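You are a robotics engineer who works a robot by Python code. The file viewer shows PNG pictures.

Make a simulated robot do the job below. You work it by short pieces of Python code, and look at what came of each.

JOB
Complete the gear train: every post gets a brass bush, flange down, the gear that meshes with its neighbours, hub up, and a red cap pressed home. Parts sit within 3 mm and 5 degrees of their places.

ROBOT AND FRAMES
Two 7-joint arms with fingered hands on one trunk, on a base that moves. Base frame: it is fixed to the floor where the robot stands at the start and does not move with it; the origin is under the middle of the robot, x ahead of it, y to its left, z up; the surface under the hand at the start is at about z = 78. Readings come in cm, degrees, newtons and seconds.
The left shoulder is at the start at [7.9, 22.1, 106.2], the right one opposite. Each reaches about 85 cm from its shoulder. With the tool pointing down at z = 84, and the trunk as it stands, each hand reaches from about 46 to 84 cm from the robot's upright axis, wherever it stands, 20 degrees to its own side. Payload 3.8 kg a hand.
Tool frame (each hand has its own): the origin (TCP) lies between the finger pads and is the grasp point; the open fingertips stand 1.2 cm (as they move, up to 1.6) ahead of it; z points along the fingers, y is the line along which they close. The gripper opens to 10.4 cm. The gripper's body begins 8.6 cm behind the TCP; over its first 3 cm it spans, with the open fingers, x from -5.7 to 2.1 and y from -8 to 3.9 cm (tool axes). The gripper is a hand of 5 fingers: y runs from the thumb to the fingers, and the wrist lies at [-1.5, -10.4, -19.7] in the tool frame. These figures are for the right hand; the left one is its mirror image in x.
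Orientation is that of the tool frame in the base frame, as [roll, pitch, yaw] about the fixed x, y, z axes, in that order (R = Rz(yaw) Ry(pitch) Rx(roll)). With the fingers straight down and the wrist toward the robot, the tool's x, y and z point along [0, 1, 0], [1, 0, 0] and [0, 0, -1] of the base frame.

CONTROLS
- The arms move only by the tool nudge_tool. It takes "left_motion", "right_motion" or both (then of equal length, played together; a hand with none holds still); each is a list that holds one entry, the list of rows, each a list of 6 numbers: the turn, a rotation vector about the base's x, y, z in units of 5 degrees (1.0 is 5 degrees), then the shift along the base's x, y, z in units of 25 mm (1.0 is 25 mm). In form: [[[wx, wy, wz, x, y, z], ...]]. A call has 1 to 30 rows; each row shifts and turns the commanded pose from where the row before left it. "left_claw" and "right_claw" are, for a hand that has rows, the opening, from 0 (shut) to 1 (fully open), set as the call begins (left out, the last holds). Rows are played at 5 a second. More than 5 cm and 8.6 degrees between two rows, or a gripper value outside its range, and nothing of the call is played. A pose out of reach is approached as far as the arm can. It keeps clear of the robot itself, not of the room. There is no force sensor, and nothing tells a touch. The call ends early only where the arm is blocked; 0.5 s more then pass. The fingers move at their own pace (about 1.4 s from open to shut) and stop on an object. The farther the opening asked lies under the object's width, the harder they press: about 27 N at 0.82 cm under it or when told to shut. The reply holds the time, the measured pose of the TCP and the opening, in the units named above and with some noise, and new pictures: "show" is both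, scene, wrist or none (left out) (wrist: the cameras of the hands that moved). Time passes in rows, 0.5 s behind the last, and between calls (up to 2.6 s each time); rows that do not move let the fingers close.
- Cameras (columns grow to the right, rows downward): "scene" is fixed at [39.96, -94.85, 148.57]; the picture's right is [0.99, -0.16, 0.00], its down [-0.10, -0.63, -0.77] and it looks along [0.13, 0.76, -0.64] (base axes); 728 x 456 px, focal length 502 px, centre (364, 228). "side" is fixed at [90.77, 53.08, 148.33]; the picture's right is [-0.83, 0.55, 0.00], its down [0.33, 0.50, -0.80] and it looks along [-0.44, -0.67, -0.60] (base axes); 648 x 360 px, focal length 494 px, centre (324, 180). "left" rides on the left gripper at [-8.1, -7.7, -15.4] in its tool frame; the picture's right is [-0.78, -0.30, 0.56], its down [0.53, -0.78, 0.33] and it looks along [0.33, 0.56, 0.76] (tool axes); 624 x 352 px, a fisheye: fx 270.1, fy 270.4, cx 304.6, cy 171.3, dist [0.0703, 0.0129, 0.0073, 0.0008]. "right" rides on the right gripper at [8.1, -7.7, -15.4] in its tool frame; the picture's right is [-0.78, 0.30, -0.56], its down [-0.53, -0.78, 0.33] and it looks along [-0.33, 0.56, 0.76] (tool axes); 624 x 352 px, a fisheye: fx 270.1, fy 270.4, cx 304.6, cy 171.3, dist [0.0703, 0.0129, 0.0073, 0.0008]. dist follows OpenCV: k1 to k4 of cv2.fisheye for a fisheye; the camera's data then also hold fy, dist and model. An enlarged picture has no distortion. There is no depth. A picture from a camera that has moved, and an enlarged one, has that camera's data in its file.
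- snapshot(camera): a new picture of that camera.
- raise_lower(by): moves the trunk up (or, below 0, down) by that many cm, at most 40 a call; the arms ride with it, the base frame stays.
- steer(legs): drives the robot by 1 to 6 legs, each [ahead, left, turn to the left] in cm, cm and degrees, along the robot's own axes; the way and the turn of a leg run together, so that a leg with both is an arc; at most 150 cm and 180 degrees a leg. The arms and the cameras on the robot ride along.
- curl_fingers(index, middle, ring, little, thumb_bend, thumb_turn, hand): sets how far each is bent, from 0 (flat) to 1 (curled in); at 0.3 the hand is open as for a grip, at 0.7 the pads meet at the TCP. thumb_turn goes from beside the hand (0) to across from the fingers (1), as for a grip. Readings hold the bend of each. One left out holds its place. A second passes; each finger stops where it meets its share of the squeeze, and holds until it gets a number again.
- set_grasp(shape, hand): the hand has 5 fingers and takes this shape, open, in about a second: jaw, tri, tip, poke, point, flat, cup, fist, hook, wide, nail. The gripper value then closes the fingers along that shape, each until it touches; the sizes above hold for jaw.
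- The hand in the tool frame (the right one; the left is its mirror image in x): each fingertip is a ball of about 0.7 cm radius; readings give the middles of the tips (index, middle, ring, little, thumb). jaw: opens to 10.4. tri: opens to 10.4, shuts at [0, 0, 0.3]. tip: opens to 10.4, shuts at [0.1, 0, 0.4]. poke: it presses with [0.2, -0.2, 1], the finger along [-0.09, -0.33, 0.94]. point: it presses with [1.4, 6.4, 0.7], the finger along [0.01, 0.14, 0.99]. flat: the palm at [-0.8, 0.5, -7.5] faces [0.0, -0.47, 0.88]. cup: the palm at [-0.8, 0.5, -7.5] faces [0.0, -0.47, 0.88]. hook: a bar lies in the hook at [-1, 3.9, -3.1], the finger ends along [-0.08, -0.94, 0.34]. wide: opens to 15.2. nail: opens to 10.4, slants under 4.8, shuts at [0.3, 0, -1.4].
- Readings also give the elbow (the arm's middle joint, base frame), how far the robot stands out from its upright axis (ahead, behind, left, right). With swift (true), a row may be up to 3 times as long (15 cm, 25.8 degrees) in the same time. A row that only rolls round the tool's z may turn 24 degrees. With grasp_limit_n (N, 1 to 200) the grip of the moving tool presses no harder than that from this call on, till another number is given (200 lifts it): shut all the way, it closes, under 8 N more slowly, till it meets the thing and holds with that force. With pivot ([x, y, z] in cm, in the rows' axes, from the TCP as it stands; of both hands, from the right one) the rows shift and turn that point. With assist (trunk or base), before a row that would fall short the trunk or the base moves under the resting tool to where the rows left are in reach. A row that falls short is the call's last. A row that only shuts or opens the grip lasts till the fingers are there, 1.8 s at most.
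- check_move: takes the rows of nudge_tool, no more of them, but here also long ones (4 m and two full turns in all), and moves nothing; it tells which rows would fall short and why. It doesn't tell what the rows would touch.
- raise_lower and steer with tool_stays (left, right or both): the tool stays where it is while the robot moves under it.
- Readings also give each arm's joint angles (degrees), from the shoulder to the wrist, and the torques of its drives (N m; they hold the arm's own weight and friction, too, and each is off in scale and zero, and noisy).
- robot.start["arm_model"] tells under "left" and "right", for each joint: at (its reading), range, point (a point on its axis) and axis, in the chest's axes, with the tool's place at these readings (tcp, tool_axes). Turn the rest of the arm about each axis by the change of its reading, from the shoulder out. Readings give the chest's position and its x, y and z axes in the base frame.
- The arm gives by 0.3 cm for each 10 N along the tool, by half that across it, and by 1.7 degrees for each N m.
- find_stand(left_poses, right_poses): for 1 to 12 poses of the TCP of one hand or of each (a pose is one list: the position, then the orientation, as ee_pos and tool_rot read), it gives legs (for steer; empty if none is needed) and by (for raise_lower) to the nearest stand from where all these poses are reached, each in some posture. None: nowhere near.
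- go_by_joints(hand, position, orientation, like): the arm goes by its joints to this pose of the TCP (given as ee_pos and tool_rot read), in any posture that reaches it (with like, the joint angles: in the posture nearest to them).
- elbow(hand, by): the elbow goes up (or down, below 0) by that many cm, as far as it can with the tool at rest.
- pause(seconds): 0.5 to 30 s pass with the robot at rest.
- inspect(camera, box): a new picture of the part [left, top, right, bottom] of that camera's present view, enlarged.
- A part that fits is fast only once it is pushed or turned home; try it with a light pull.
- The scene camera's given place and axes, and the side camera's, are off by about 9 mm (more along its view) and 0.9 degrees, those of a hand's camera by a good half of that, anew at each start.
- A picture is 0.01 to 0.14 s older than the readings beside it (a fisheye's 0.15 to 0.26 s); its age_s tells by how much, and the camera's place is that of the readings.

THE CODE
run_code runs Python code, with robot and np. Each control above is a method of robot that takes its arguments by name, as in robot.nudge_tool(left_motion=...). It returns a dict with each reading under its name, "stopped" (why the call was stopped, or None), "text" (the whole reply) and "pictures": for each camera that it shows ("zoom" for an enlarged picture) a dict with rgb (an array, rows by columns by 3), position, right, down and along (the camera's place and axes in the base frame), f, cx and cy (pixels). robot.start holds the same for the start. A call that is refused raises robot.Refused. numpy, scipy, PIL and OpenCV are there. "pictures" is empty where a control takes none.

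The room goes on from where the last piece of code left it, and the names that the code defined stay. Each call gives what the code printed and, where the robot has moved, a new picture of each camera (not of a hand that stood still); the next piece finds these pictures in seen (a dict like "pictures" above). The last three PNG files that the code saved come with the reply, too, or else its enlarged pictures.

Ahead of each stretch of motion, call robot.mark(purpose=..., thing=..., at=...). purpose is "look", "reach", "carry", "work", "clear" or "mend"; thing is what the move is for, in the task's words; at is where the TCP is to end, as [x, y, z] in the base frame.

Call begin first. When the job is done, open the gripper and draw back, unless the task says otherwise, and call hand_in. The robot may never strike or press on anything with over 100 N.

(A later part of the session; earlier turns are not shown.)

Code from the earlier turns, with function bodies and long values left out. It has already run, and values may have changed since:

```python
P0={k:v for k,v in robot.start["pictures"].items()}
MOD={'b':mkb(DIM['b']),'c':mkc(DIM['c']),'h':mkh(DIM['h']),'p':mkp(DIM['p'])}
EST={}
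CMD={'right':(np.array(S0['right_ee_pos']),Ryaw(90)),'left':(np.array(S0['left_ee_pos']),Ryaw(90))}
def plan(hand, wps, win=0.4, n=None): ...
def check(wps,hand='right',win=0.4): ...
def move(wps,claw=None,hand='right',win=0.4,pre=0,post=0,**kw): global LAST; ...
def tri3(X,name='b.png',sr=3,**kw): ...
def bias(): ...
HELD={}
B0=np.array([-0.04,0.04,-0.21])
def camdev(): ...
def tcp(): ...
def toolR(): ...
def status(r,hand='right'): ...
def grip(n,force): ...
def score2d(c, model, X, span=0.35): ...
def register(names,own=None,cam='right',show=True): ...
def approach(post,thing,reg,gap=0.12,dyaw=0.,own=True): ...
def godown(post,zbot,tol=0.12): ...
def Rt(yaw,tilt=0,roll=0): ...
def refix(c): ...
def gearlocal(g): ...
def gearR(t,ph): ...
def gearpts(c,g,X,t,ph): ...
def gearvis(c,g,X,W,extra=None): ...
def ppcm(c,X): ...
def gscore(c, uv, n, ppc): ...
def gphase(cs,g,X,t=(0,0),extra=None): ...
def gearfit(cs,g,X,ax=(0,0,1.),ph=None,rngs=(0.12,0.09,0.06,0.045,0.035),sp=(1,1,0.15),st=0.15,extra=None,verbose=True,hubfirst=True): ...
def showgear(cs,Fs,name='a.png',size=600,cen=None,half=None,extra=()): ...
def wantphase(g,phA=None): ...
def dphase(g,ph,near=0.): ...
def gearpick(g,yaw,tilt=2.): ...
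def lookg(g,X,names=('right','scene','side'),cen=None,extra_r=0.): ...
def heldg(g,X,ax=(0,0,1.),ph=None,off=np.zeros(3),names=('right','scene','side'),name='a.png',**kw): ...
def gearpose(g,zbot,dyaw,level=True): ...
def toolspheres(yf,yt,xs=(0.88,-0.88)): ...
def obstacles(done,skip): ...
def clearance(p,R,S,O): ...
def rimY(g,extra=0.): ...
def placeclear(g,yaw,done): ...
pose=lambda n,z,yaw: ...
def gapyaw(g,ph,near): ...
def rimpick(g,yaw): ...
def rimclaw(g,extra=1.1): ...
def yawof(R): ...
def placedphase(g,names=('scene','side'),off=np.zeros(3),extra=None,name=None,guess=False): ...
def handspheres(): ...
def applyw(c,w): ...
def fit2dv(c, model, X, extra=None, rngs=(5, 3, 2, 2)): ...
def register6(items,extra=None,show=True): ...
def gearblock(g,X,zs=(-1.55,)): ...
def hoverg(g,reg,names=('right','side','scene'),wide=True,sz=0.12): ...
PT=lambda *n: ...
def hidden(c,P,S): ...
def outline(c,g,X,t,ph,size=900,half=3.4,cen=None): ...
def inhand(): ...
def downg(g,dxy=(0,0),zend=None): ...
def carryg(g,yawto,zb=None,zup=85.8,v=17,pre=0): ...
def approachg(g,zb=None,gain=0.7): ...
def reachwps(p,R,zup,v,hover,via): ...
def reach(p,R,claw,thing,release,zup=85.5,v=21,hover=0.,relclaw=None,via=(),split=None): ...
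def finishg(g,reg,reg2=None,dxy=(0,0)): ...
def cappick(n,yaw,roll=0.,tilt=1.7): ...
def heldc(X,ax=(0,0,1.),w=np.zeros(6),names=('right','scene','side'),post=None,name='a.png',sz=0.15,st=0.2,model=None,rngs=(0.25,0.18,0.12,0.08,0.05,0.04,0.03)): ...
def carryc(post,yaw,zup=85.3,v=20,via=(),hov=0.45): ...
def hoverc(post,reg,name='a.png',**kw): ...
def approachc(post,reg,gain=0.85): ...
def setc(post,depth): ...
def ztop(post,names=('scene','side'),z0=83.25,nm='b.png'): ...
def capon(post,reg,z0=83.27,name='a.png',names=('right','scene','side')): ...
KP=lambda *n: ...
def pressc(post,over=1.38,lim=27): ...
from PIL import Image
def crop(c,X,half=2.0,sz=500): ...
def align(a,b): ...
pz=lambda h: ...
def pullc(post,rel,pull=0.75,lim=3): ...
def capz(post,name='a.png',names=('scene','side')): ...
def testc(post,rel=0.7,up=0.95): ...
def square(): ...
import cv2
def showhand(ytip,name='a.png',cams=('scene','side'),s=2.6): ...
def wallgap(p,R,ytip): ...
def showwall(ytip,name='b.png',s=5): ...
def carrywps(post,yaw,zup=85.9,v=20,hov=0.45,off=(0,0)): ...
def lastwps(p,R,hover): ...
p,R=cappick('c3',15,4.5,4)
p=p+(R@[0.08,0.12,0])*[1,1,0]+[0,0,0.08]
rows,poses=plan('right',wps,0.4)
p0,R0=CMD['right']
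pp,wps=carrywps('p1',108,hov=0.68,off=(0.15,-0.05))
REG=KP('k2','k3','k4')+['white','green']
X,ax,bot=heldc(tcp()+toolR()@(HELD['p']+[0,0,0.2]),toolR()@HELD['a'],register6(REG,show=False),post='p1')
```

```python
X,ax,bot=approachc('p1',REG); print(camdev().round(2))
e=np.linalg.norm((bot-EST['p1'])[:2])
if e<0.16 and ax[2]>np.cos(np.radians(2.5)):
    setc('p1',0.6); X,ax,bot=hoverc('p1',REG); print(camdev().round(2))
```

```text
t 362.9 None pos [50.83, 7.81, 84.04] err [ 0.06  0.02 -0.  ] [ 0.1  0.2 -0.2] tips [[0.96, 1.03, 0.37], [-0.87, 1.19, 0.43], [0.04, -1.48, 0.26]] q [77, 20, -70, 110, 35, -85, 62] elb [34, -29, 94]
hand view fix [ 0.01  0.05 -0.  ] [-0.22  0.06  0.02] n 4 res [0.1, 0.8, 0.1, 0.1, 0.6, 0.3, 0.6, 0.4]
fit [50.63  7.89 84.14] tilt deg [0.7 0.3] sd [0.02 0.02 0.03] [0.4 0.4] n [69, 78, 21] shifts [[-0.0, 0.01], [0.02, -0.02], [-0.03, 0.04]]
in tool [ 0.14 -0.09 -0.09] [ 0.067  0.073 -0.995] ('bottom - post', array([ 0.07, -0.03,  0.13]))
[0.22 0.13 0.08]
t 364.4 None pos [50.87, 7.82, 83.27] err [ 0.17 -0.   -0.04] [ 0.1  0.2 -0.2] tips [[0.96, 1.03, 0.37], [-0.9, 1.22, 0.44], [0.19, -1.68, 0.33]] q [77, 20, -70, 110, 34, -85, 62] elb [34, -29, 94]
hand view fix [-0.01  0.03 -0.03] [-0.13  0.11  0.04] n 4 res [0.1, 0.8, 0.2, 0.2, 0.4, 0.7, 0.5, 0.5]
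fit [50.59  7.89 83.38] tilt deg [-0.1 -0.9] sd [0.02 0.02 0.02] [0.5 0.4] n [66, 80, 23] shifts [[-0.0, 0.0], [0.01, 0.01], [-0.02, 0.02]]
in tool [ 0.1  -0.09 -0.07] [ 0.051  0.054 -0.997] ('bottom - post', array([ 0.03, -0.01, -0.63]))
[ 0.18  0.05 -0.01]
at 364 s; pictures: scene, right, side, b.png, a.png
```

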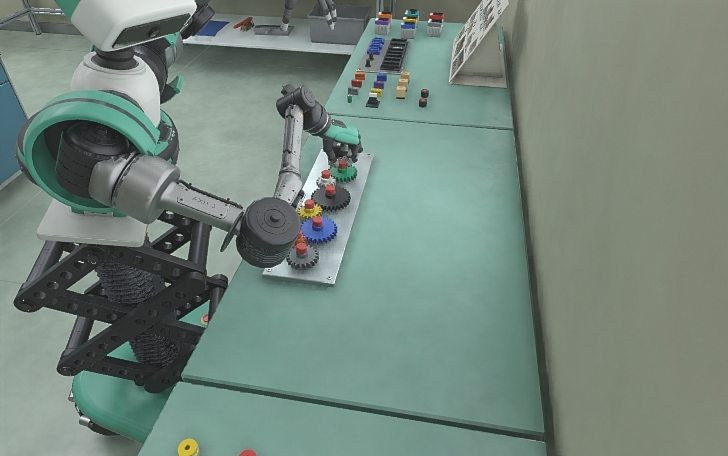

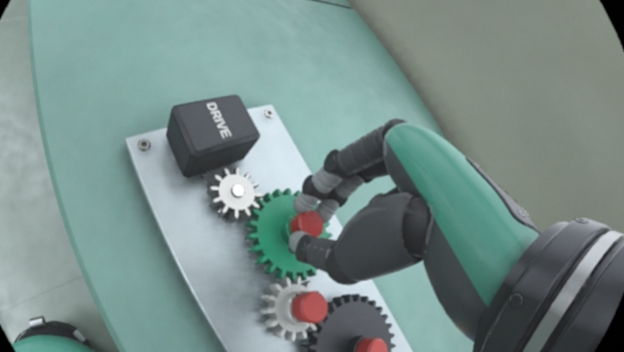

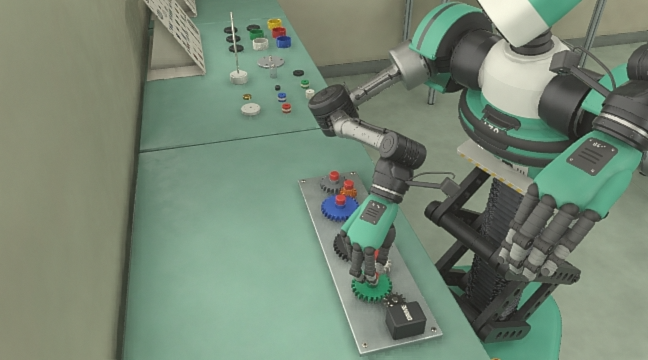

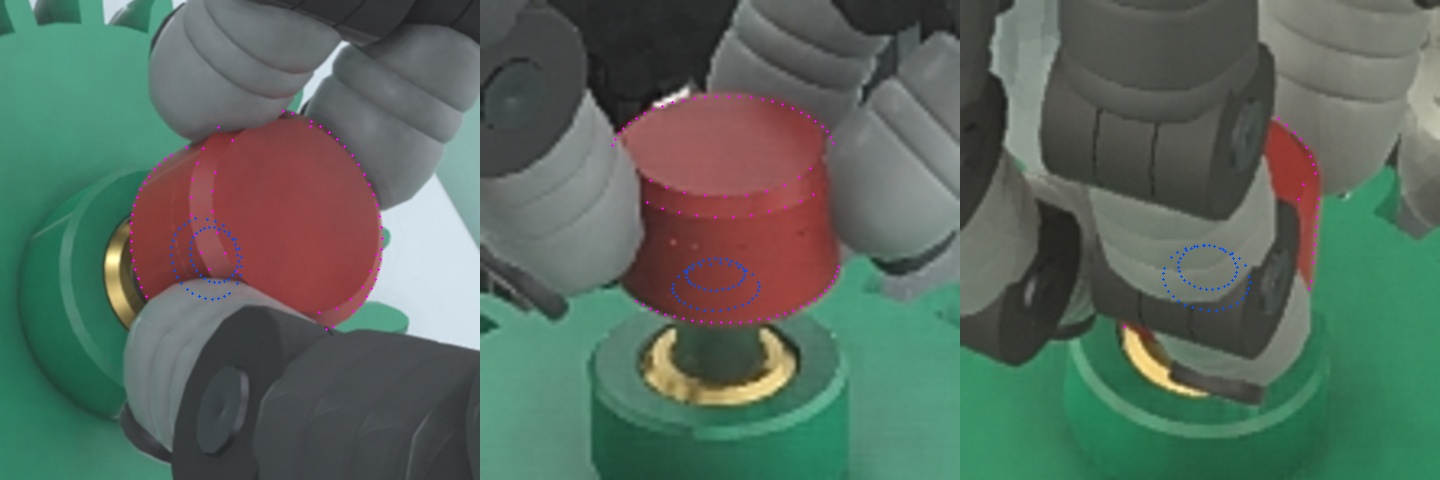

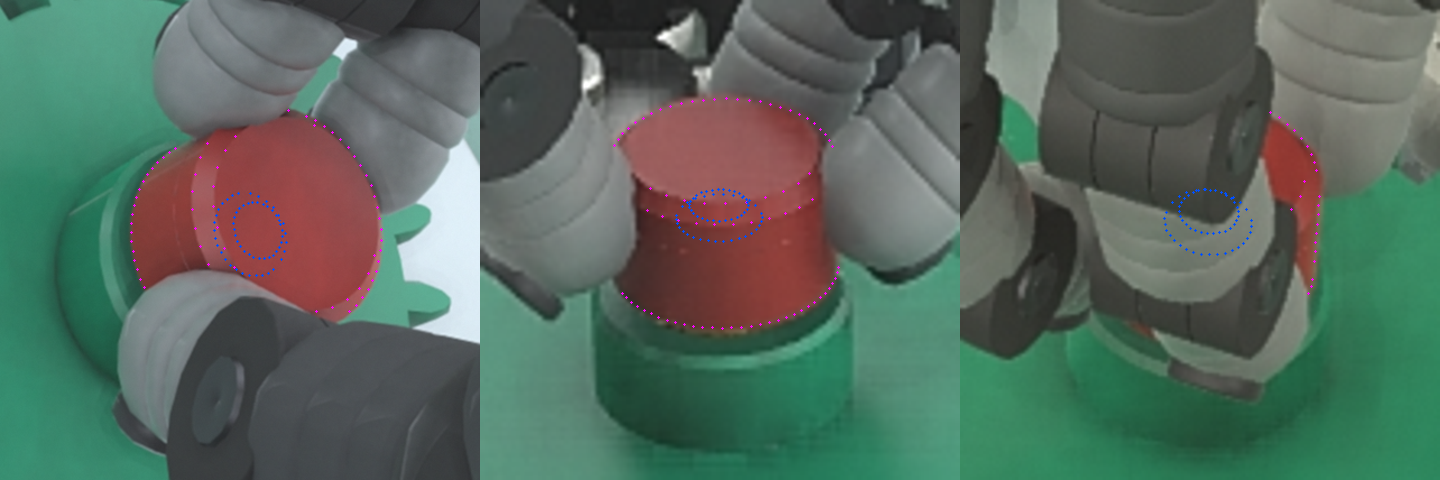

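```python
X=pressc('p1',over=1.28,lim=14)
if X[2]<83.26 and square(): X=testc('p1')
```

```text
t 366.1 None pos [50.86, 7.95, 82.77] err [0.16 0.13 0.89] [ 0.5 -0.1 -0.1] tips [[0.92, 0.85, 0.31], [-0.86, 1.24, 0.33], [0.09, -1.59, 0.32]] q [77, 20, -72, 110, 33, -83, 63] elb [33, -30, 94]
[6.44, 1.36, 0.95, 0.82, 0.68, -0.67, -0.25]
hand view fix [-0.02  0.06 -0.02] [-0.06  0.17 -0.11] n 4 res [0.1, 0.3, 0.2, 0.3, 0.8, 1.1, 0.7, 0.0]
fit [50.55  7.92 83.24] tilt deg [ 0.1 -0.2] sd [0.02 0.02 0.02] [0.4 0.3] n [82, 94, 23] shifts [[-0.0, 0.0], [0.02, 0.01], [-0.01, 0.0]]
in tool [ 0.23 -0.03 -1.35] [ 0.062  0.06  -0.996] ('bottom - post', array([-0.  ,  0.02, -0.77]))
camdev [-0.06 -0.03  1.01]
t 367.2 None pos [50.75, 7.91, 82.85] err [0.05 0.09 0.27] [ 0.3 -0.1 -0.2] tips [[0.92, 0.85, 0.31], [-0.86, 1.24, 0.33], [0.09, -1.59, 0.32]] q [77, 20, -71, 110, 34, -84, 63] elb [34, -30, 94]
t 368.9 None pos [50.9, 7.88, 83.56] err [0.2  0.06 0.03] [ 0.1  0.2 -0.2] tips [[0.91, 0.94, 0.44], [-0.84, 1.24, 0.4], [0.08, -1.83, 0.25]] q [77, 20, -71, 110, 34, -85, 62] elb [34, -29, 94]
[15.43, -0.55, 7.42, 3.73, -0.93, 0.33, 0.02]
hand view fix [-0.03  0.06 -0.04] [-0.12  0.17 -0.02] n 4 res [0.1, 0.9, 0.4, 0.2, 0.8, 0.7, 0.6, 0.6]
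fit [50.56  7.92 83.24] tilt deg [-0.1 -0.6] sd [0.02 0.02 0.03] [0.5 0.4] n [65, 86, 29] shifts [[-0.0, 0.0], [0.02, 0.02], [-0.02, 0.01]]
in tool [ 0.12 -0.12  0.29] [ 0.057  0.055 -0.997] ('bottom - post', array([ 0.01,  0.03, -0.77]))
camdev [0.13 0.02 0.1 ]
at 369 s; pictures: scene, side, a.png, b.png
```

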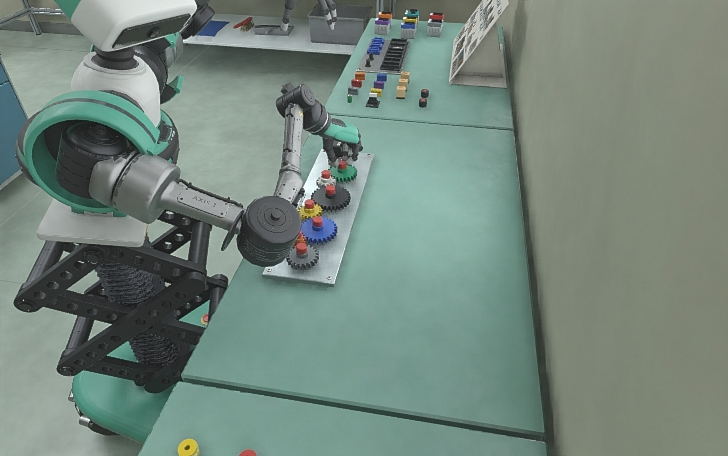

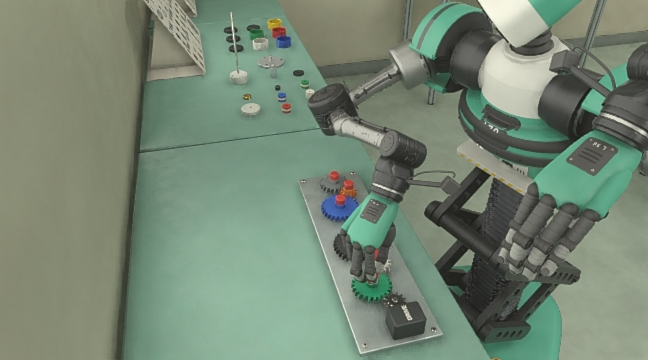

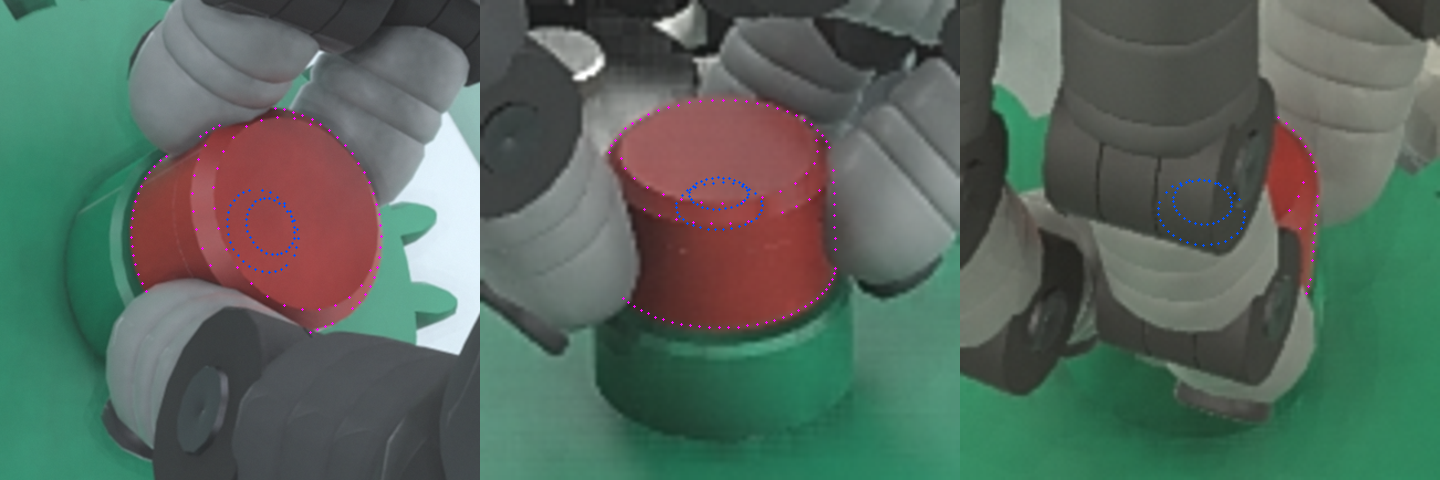

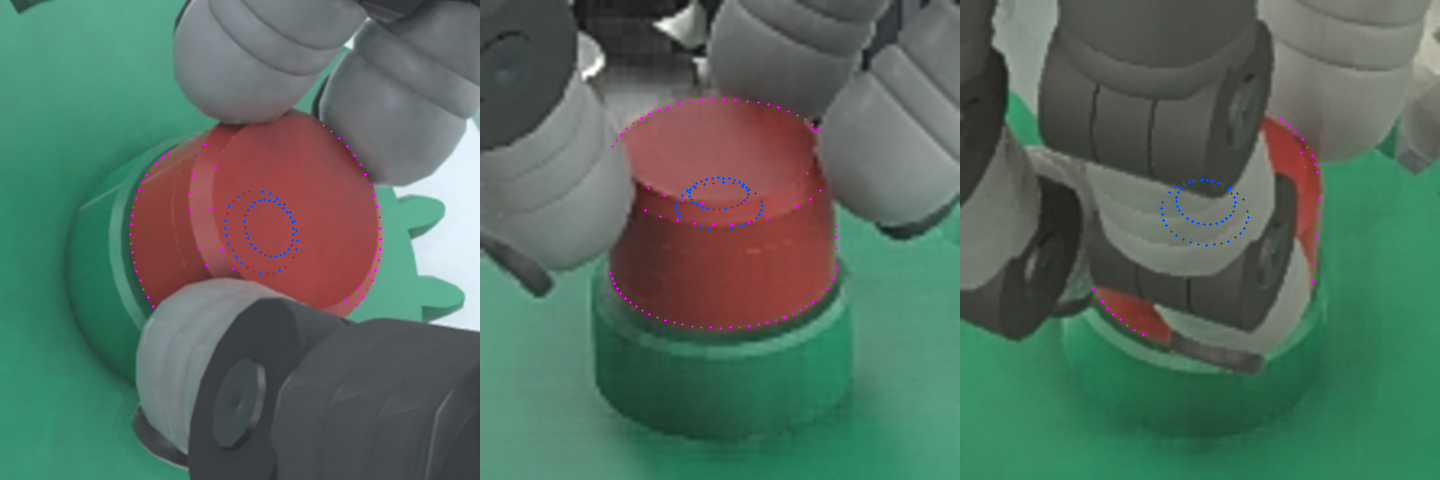

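```python
EST['k1']=np.r_[EST['p1'][:2],83.225]
p0,R0=CMD['right']; pe=np.array([54.,-28.,107.]); Re=Rt(100,0)
w1=[(p0+[0,0,3.5],R0,12)]; w2=[(p0+[0.5,-2,9],R0,18),(pe,Re,22,30)]
print(check(w1+w2))
robot.mark(purpose='clear',thing='red cap',at=pe.tolist())
move(w1,claw=0.36,pre=2,win=0.3)
move(w2,claw=1.0,grasp_limit_n=200)
for k in ('p1','p2','p3','p4','p5','p6','p7'):
    print(k,end=' '); capz(k,name='c_%s.png'%k)
ims=[np.array(Image.open('c_%s.png'%k).resize((640,320))) for k in ('p1','p2','p3','p4','p5','p6','p7')]
ims.append(np.zeros_like(ims[0]))
Image.fromarray(np.vstack([np.hstack(ims[i:i+2]) for i in range(0,8,2)])).save('final_caps.png')
```

```text
(14, 'every row is in reach')
t 371.3 None pos [50.69, 7.87, 87.08] err [-0.01  0.05  0.05] [ 0.1  0.2 -0.2] tips [[0.9, 2.61, 0.38], [-0.79, 2.58, 0.53], [0.14, -2.64, 0.24]] q [80, 19, -68, 110, 38, -88, 61] elb [35, -29, 96]
t 374.3 None pos [54.06, -28.14, 106.82] err [ 0.1  -0.18  0.03] [ 0.3  0.2 -0.1] tips [[0.91, 5.75, 0.29], [-0.9, 5.89, 0.41], [0.02, -5.88, 0.16]] q [90, 59, -36, 105, 74, -100, 25] elb [25, -46, 104]
p1 fit [50.57  7.92 83.23] tilt deg [-0.1 -0.3] sd [0.03 0.04 0.04] [0.4 0.4] n [107, 111] shifts [[-0.0, -0.0], [-0.0, 0.0]]
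in tool [35.92  2.89 23.56] [-0.005 -0.002 -1.   ] ('bottom - post', array([ 0.02,  0.01, -0.78]))
p2 fit [46.21  4.39 83.22] tilt deg [ 0.  -0.1] sd [0.03 0.04 0.04] [0.3 0.3] n [106, 111] shifts [[-0.0, 0.01], [0.0, -0.0]]
in tool [33.21 -2.01 23.57] [-0.002 -0.    -1.   ] ('bottom - post', array([ 0.02,  0.01, -0.79]))
p3 fit [46.54 -2.08 83.22] tilt deg [ 0.1 -0.9] sd [0.03 0.04 0.04] [0.4 0.4] n [108, 76] shifts [[0.01, 0.01], [0.01, 0.0]]
in tool [26.77 -2.82 23.57] [-0.015 -0.    -1.   ] ('bottom - post', array([ 0.  ,  0.04, -0.79]))
p4 fit [41.46 -6.85 83.22] tilt deg [-0. -0.] sd [0.03 0.04 0.04] [0.4 0.4] n [104, 109] shifts [[-0.0, 0.01], [0.0, 0.0]]
in tool [22.96 -8.64 23.57] [-0. -0. -1.] ('bottom - post', array([ 0.02,  0.01, -0.79]))
p5 fit [ 42.7  -13.23  83.22] tilt deg [-0.2 -0.5] sd [0.03 0.04 0.04] [0.4 0.4] n [108, 106] shifts [[-0.01, 0.01], [-0.0, 0.01]]
in tool [16.46 -8.53 23.57] [-0.008 -0.005 -1.   ] ('bottom - post', array([ 0.03,  0.03, -0.79]))
p6 fit [ 38.16 -16.55  83.24] tilt deg [-0.1  0.3] sd [0.03 0.04 0.04] [0.4 0.4] n [75, 75] shifts [[0.01, 0.01], [0.01, -0.0]]
in tool [ 13.98 -13.58  23.55] [ 0.005 -0.    -1.   ] ('bottom - post', array([ 0.02, -0.02, -0.77]))
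p7 fit [ 38.89 -21.2   83.22] tilt deg [-0.   0.6] sd [0.03 0.04 0.04] [0.4 0.4] n [98, 111] shifts [[0.01, 0.01], [0.01, 0.0]]
in tool [  9.28 -13.67  23.57] [ 0.01   0.001 -1.   ] ('bottom - post', array([ 0.02, -0.02, -0.79]))
at 374 s; pictures: scene, right, side, c_p6.png, c_p7.png, final_caps.png
```

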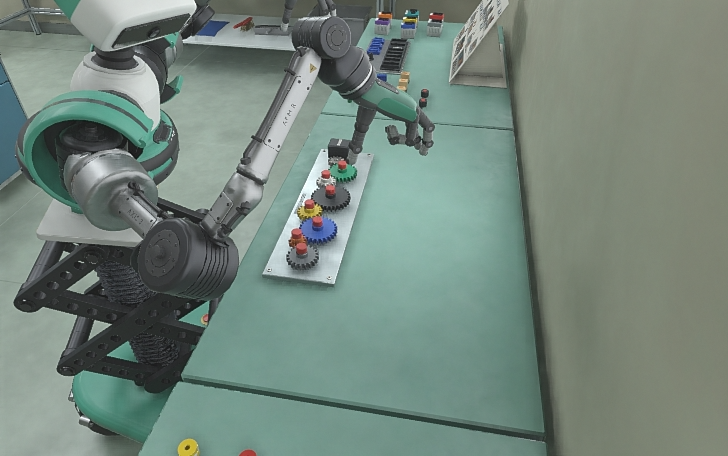

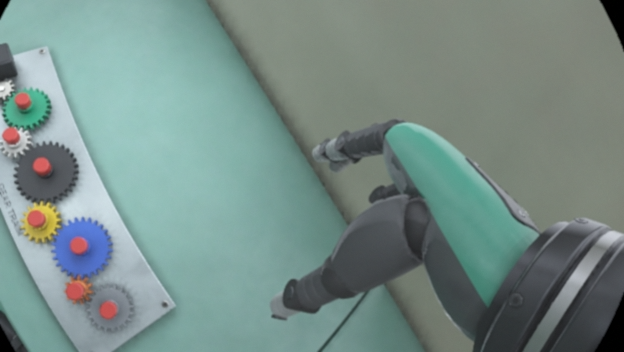

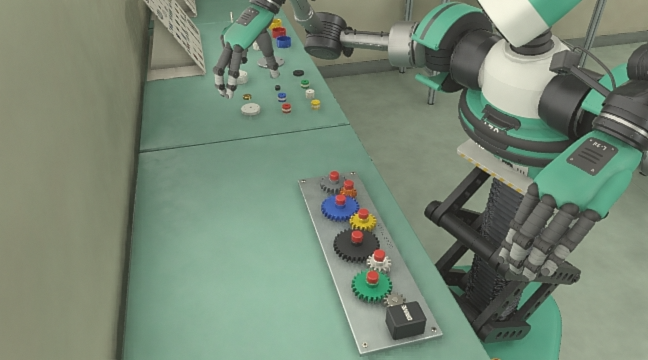

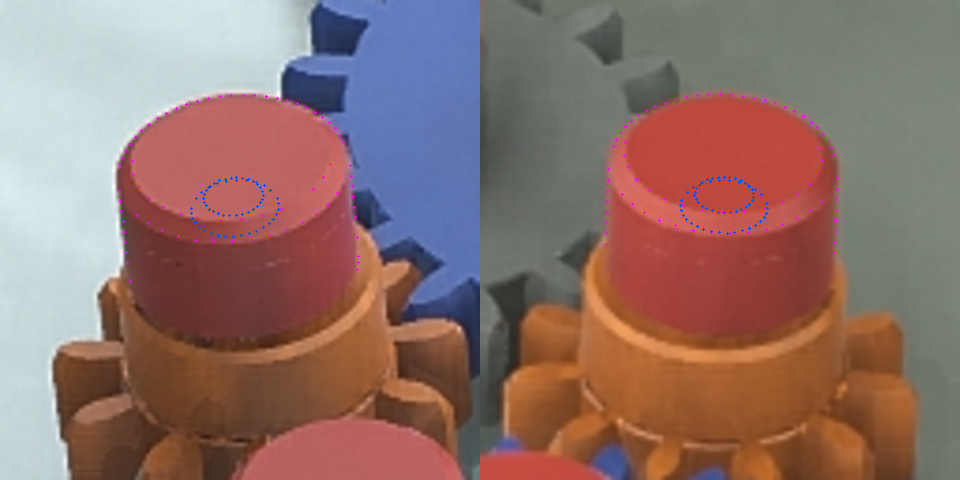

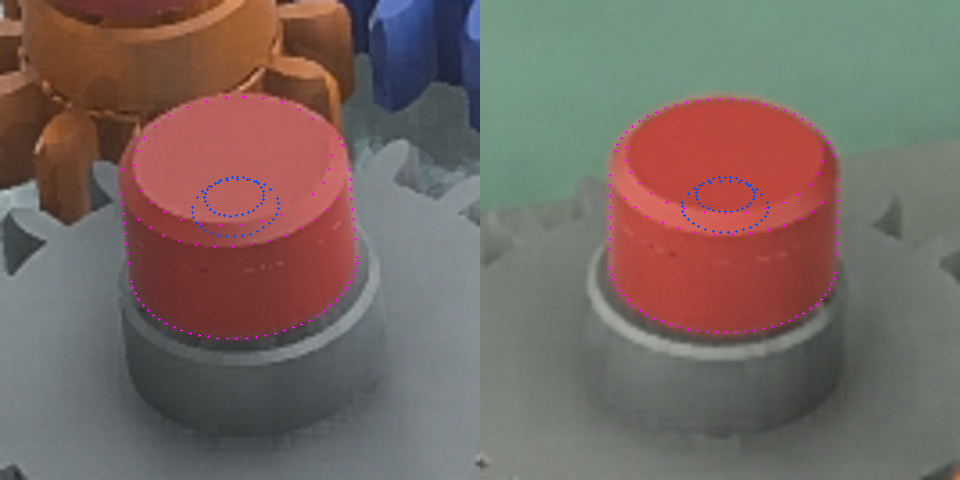

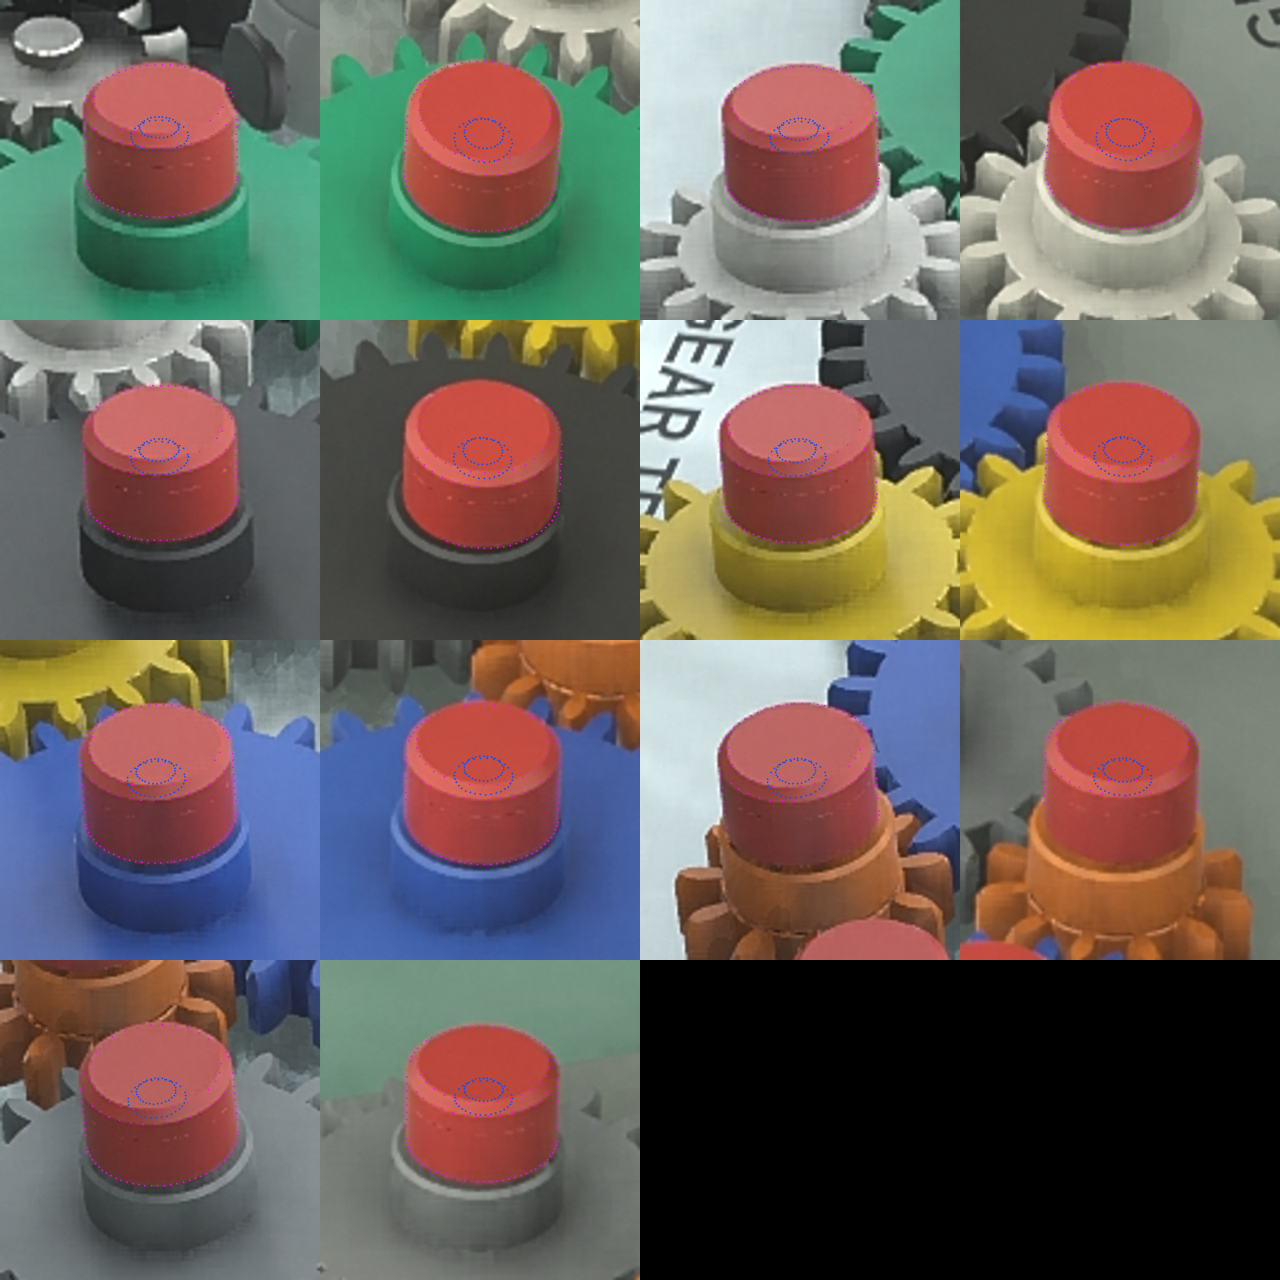

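```python
for g in ('green','white','black','yellow','blue','orange','grey'):
    print(g,end=' ')
    try: F=placedphase(g,guess=True)
    except Exception as e: print(e)
z=robot.inspect(camera='side',box=[270,160,470,360])['pictures']['zoom']['rgb']
z2=robot.inspect(camera='right',box=[0,40,190,352])['pictures']['zoom']['rgb']
h=800; a=cv2.resize(z,(int(z.shape[1]*h/z.shape[0]),h)); b=cv2.resize(z2,(int(z2.shape[1]*h/z2.shape[0]),h))
Image.fromarray(np.hstack([a,b])).save('final_train.png')
rows=[]
for cam in ('scene','side'):
    n=robot.snapshot(camera=cam)['pictures'][cam]['rgb']; o=P0[cam]['rgb']
    rows.append(cv2.resize(np.hstack([o,n]),(1456,int(n.shape[0]*728/n.shape[1]))))
Image.fromarray(np.vstack(rows)).save('final_cmp.png')
```

```text
green green [50.55  7.89 81.82] tilt [ 0.1 -0.2] phase 13.38 sd [0.03 0.04 0.04] [0.1 0.2 0.1] n [216, 227] sh [[-0.0, 0.01], [0.0, -0.01]]
   over seat 0.02 xy [-0.01 -0.03]
white white [46.15  4.37 81.82] tilt [-0.1 -0.4] phase 4.29 sd [0.03 0.04 0.04] [0.2 0.4 0.2] n [136, 119] sh [[-0.01, 0.0], [-0.0, -0.0]]
   over seat 0.02 xy [-0.04 -0.02]
black black [46.56 -2.15 81.83] tilt [ 0.  -0.2] phase 5.29 sd [0.03 0.04 0.04] [0.1 0.1 0.1] n [311, 255] sh [[-0.0, 0.01], [0.0, -0.0]]
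   over seat 0.03 xy [ 0.03 -0.05]
yellow yellow [41.39 -6.86 81.82] tilt [ 0.  -0.1] phase 1.16 sd [0.03 0.04 0.04] [0.2 0.3 0.1] n [177, 168] sh [[-0.0, 0.01], [0.01, -0.0]]
   over seat 0.02 xy [-0.05 -0.  ]
blue blue [ 42.68 -13.29  81.82] tilt [ 0.1 -0. ] phase 0.31 sd [0.03 0.04 0.04] [0.1 0.1 0.1] n [275, 257] sh [[-0.0, 0.01], [0.0, -0.0]]
   over seat 0.02 xy [ 0.01 -0.04]
orange orange [ 38.2  -16.52  81.81] tilt [0.2 0.7] phase 4.85 sd [0.03 0.04 0.04] [0.4 0.7 0.4] n [56, 82] sh [[0.0, -0.01], [-0.01, 0.0]]
   over seat 0.01 xy [0.06 0.01]
grey grey [ 38.96 -21.23  81.8 ] tilt [ 0.3 -0.4] phase 6.69 sd [0.03 0.04 0.04] [0.2 0.2 0.1] n [206, 186] sh [[-0.02, -0.01], [-0.03, 0.02]]
   over seat 0.0 xy [ 0.09 -0.04]
at 374 s; pictures: final_cmp.png
```

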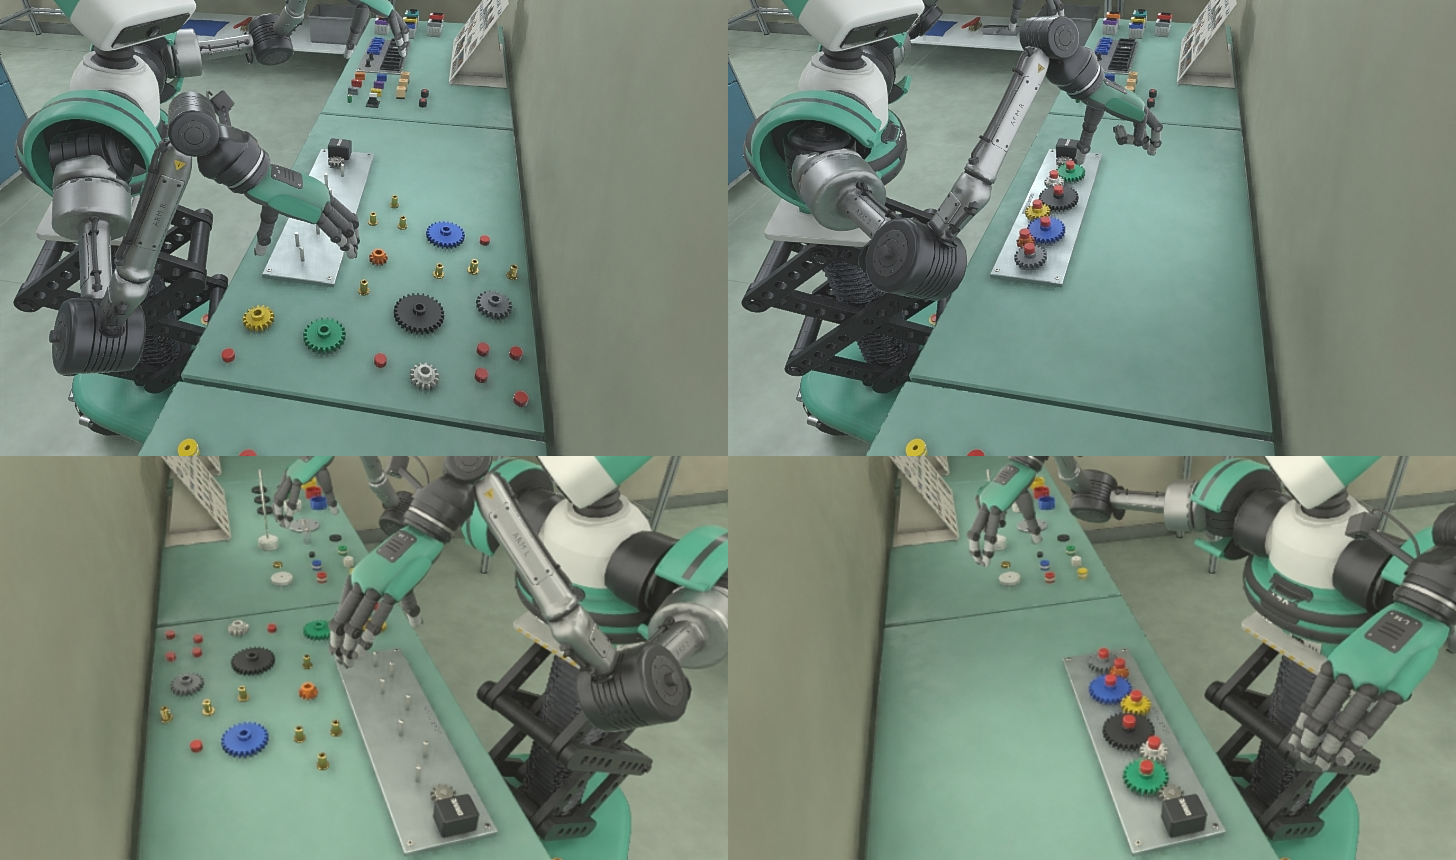

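View /workdir/runs/start0/final_train.png

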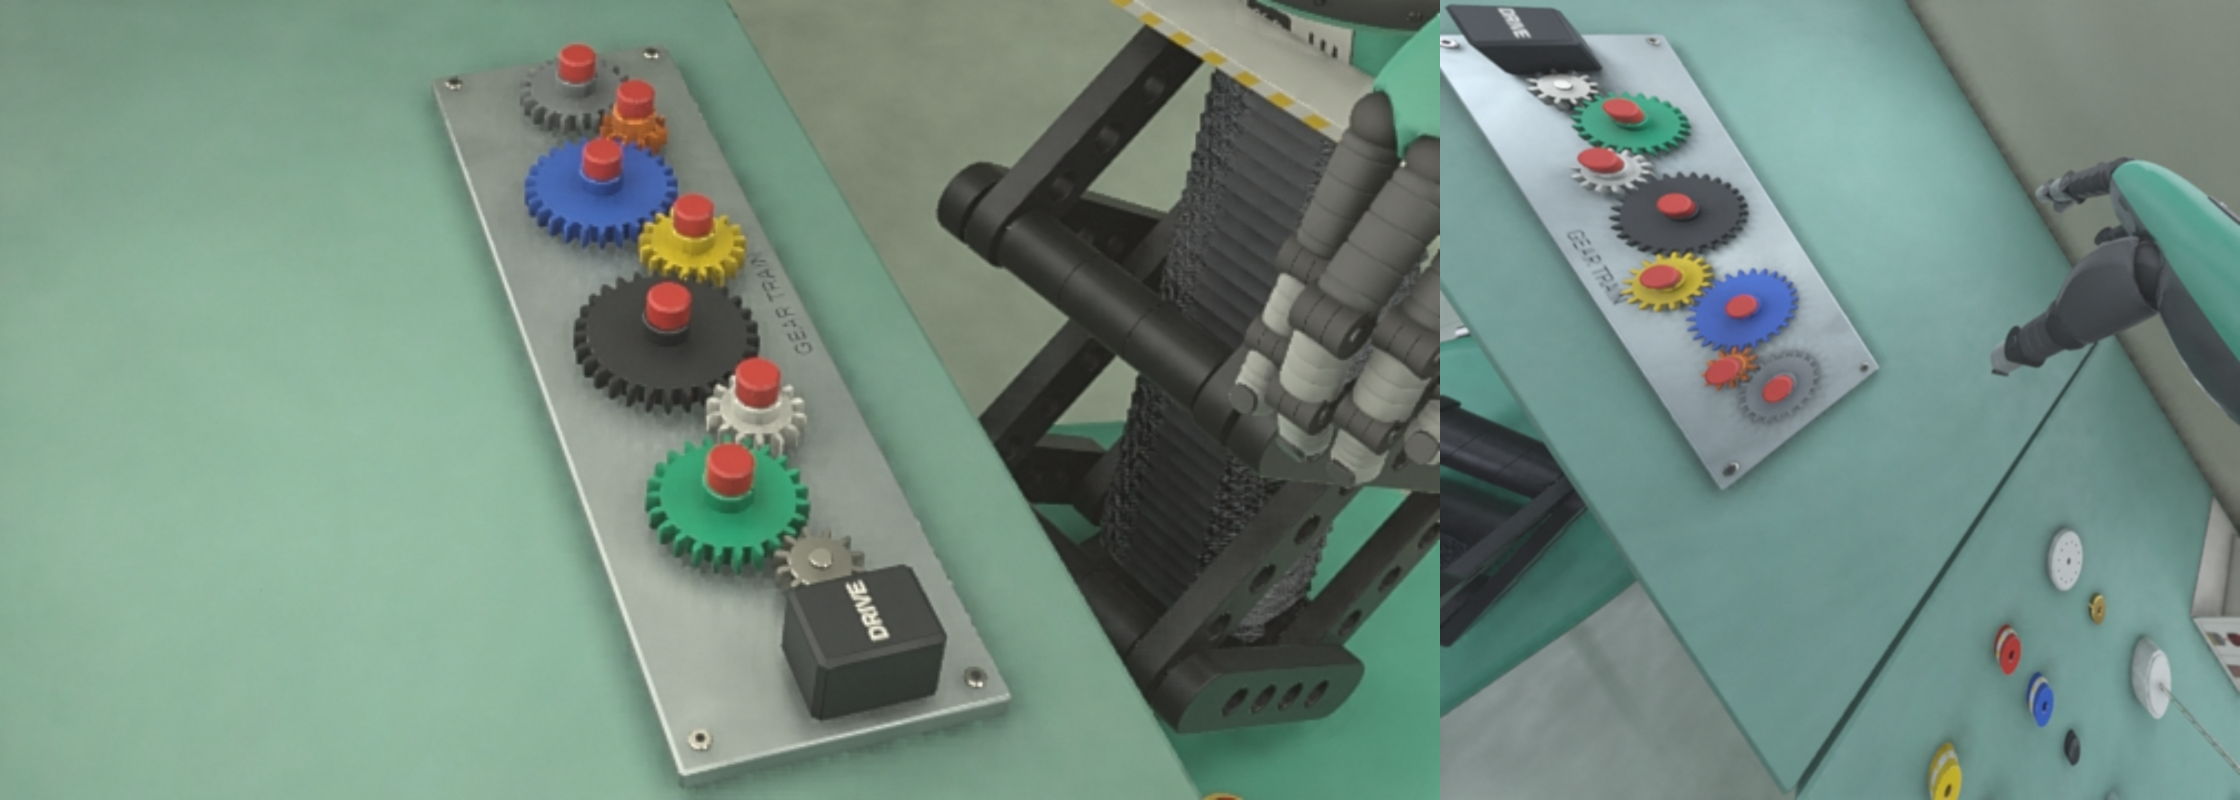

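Request:
hand_in()

```text
Handed in.
```

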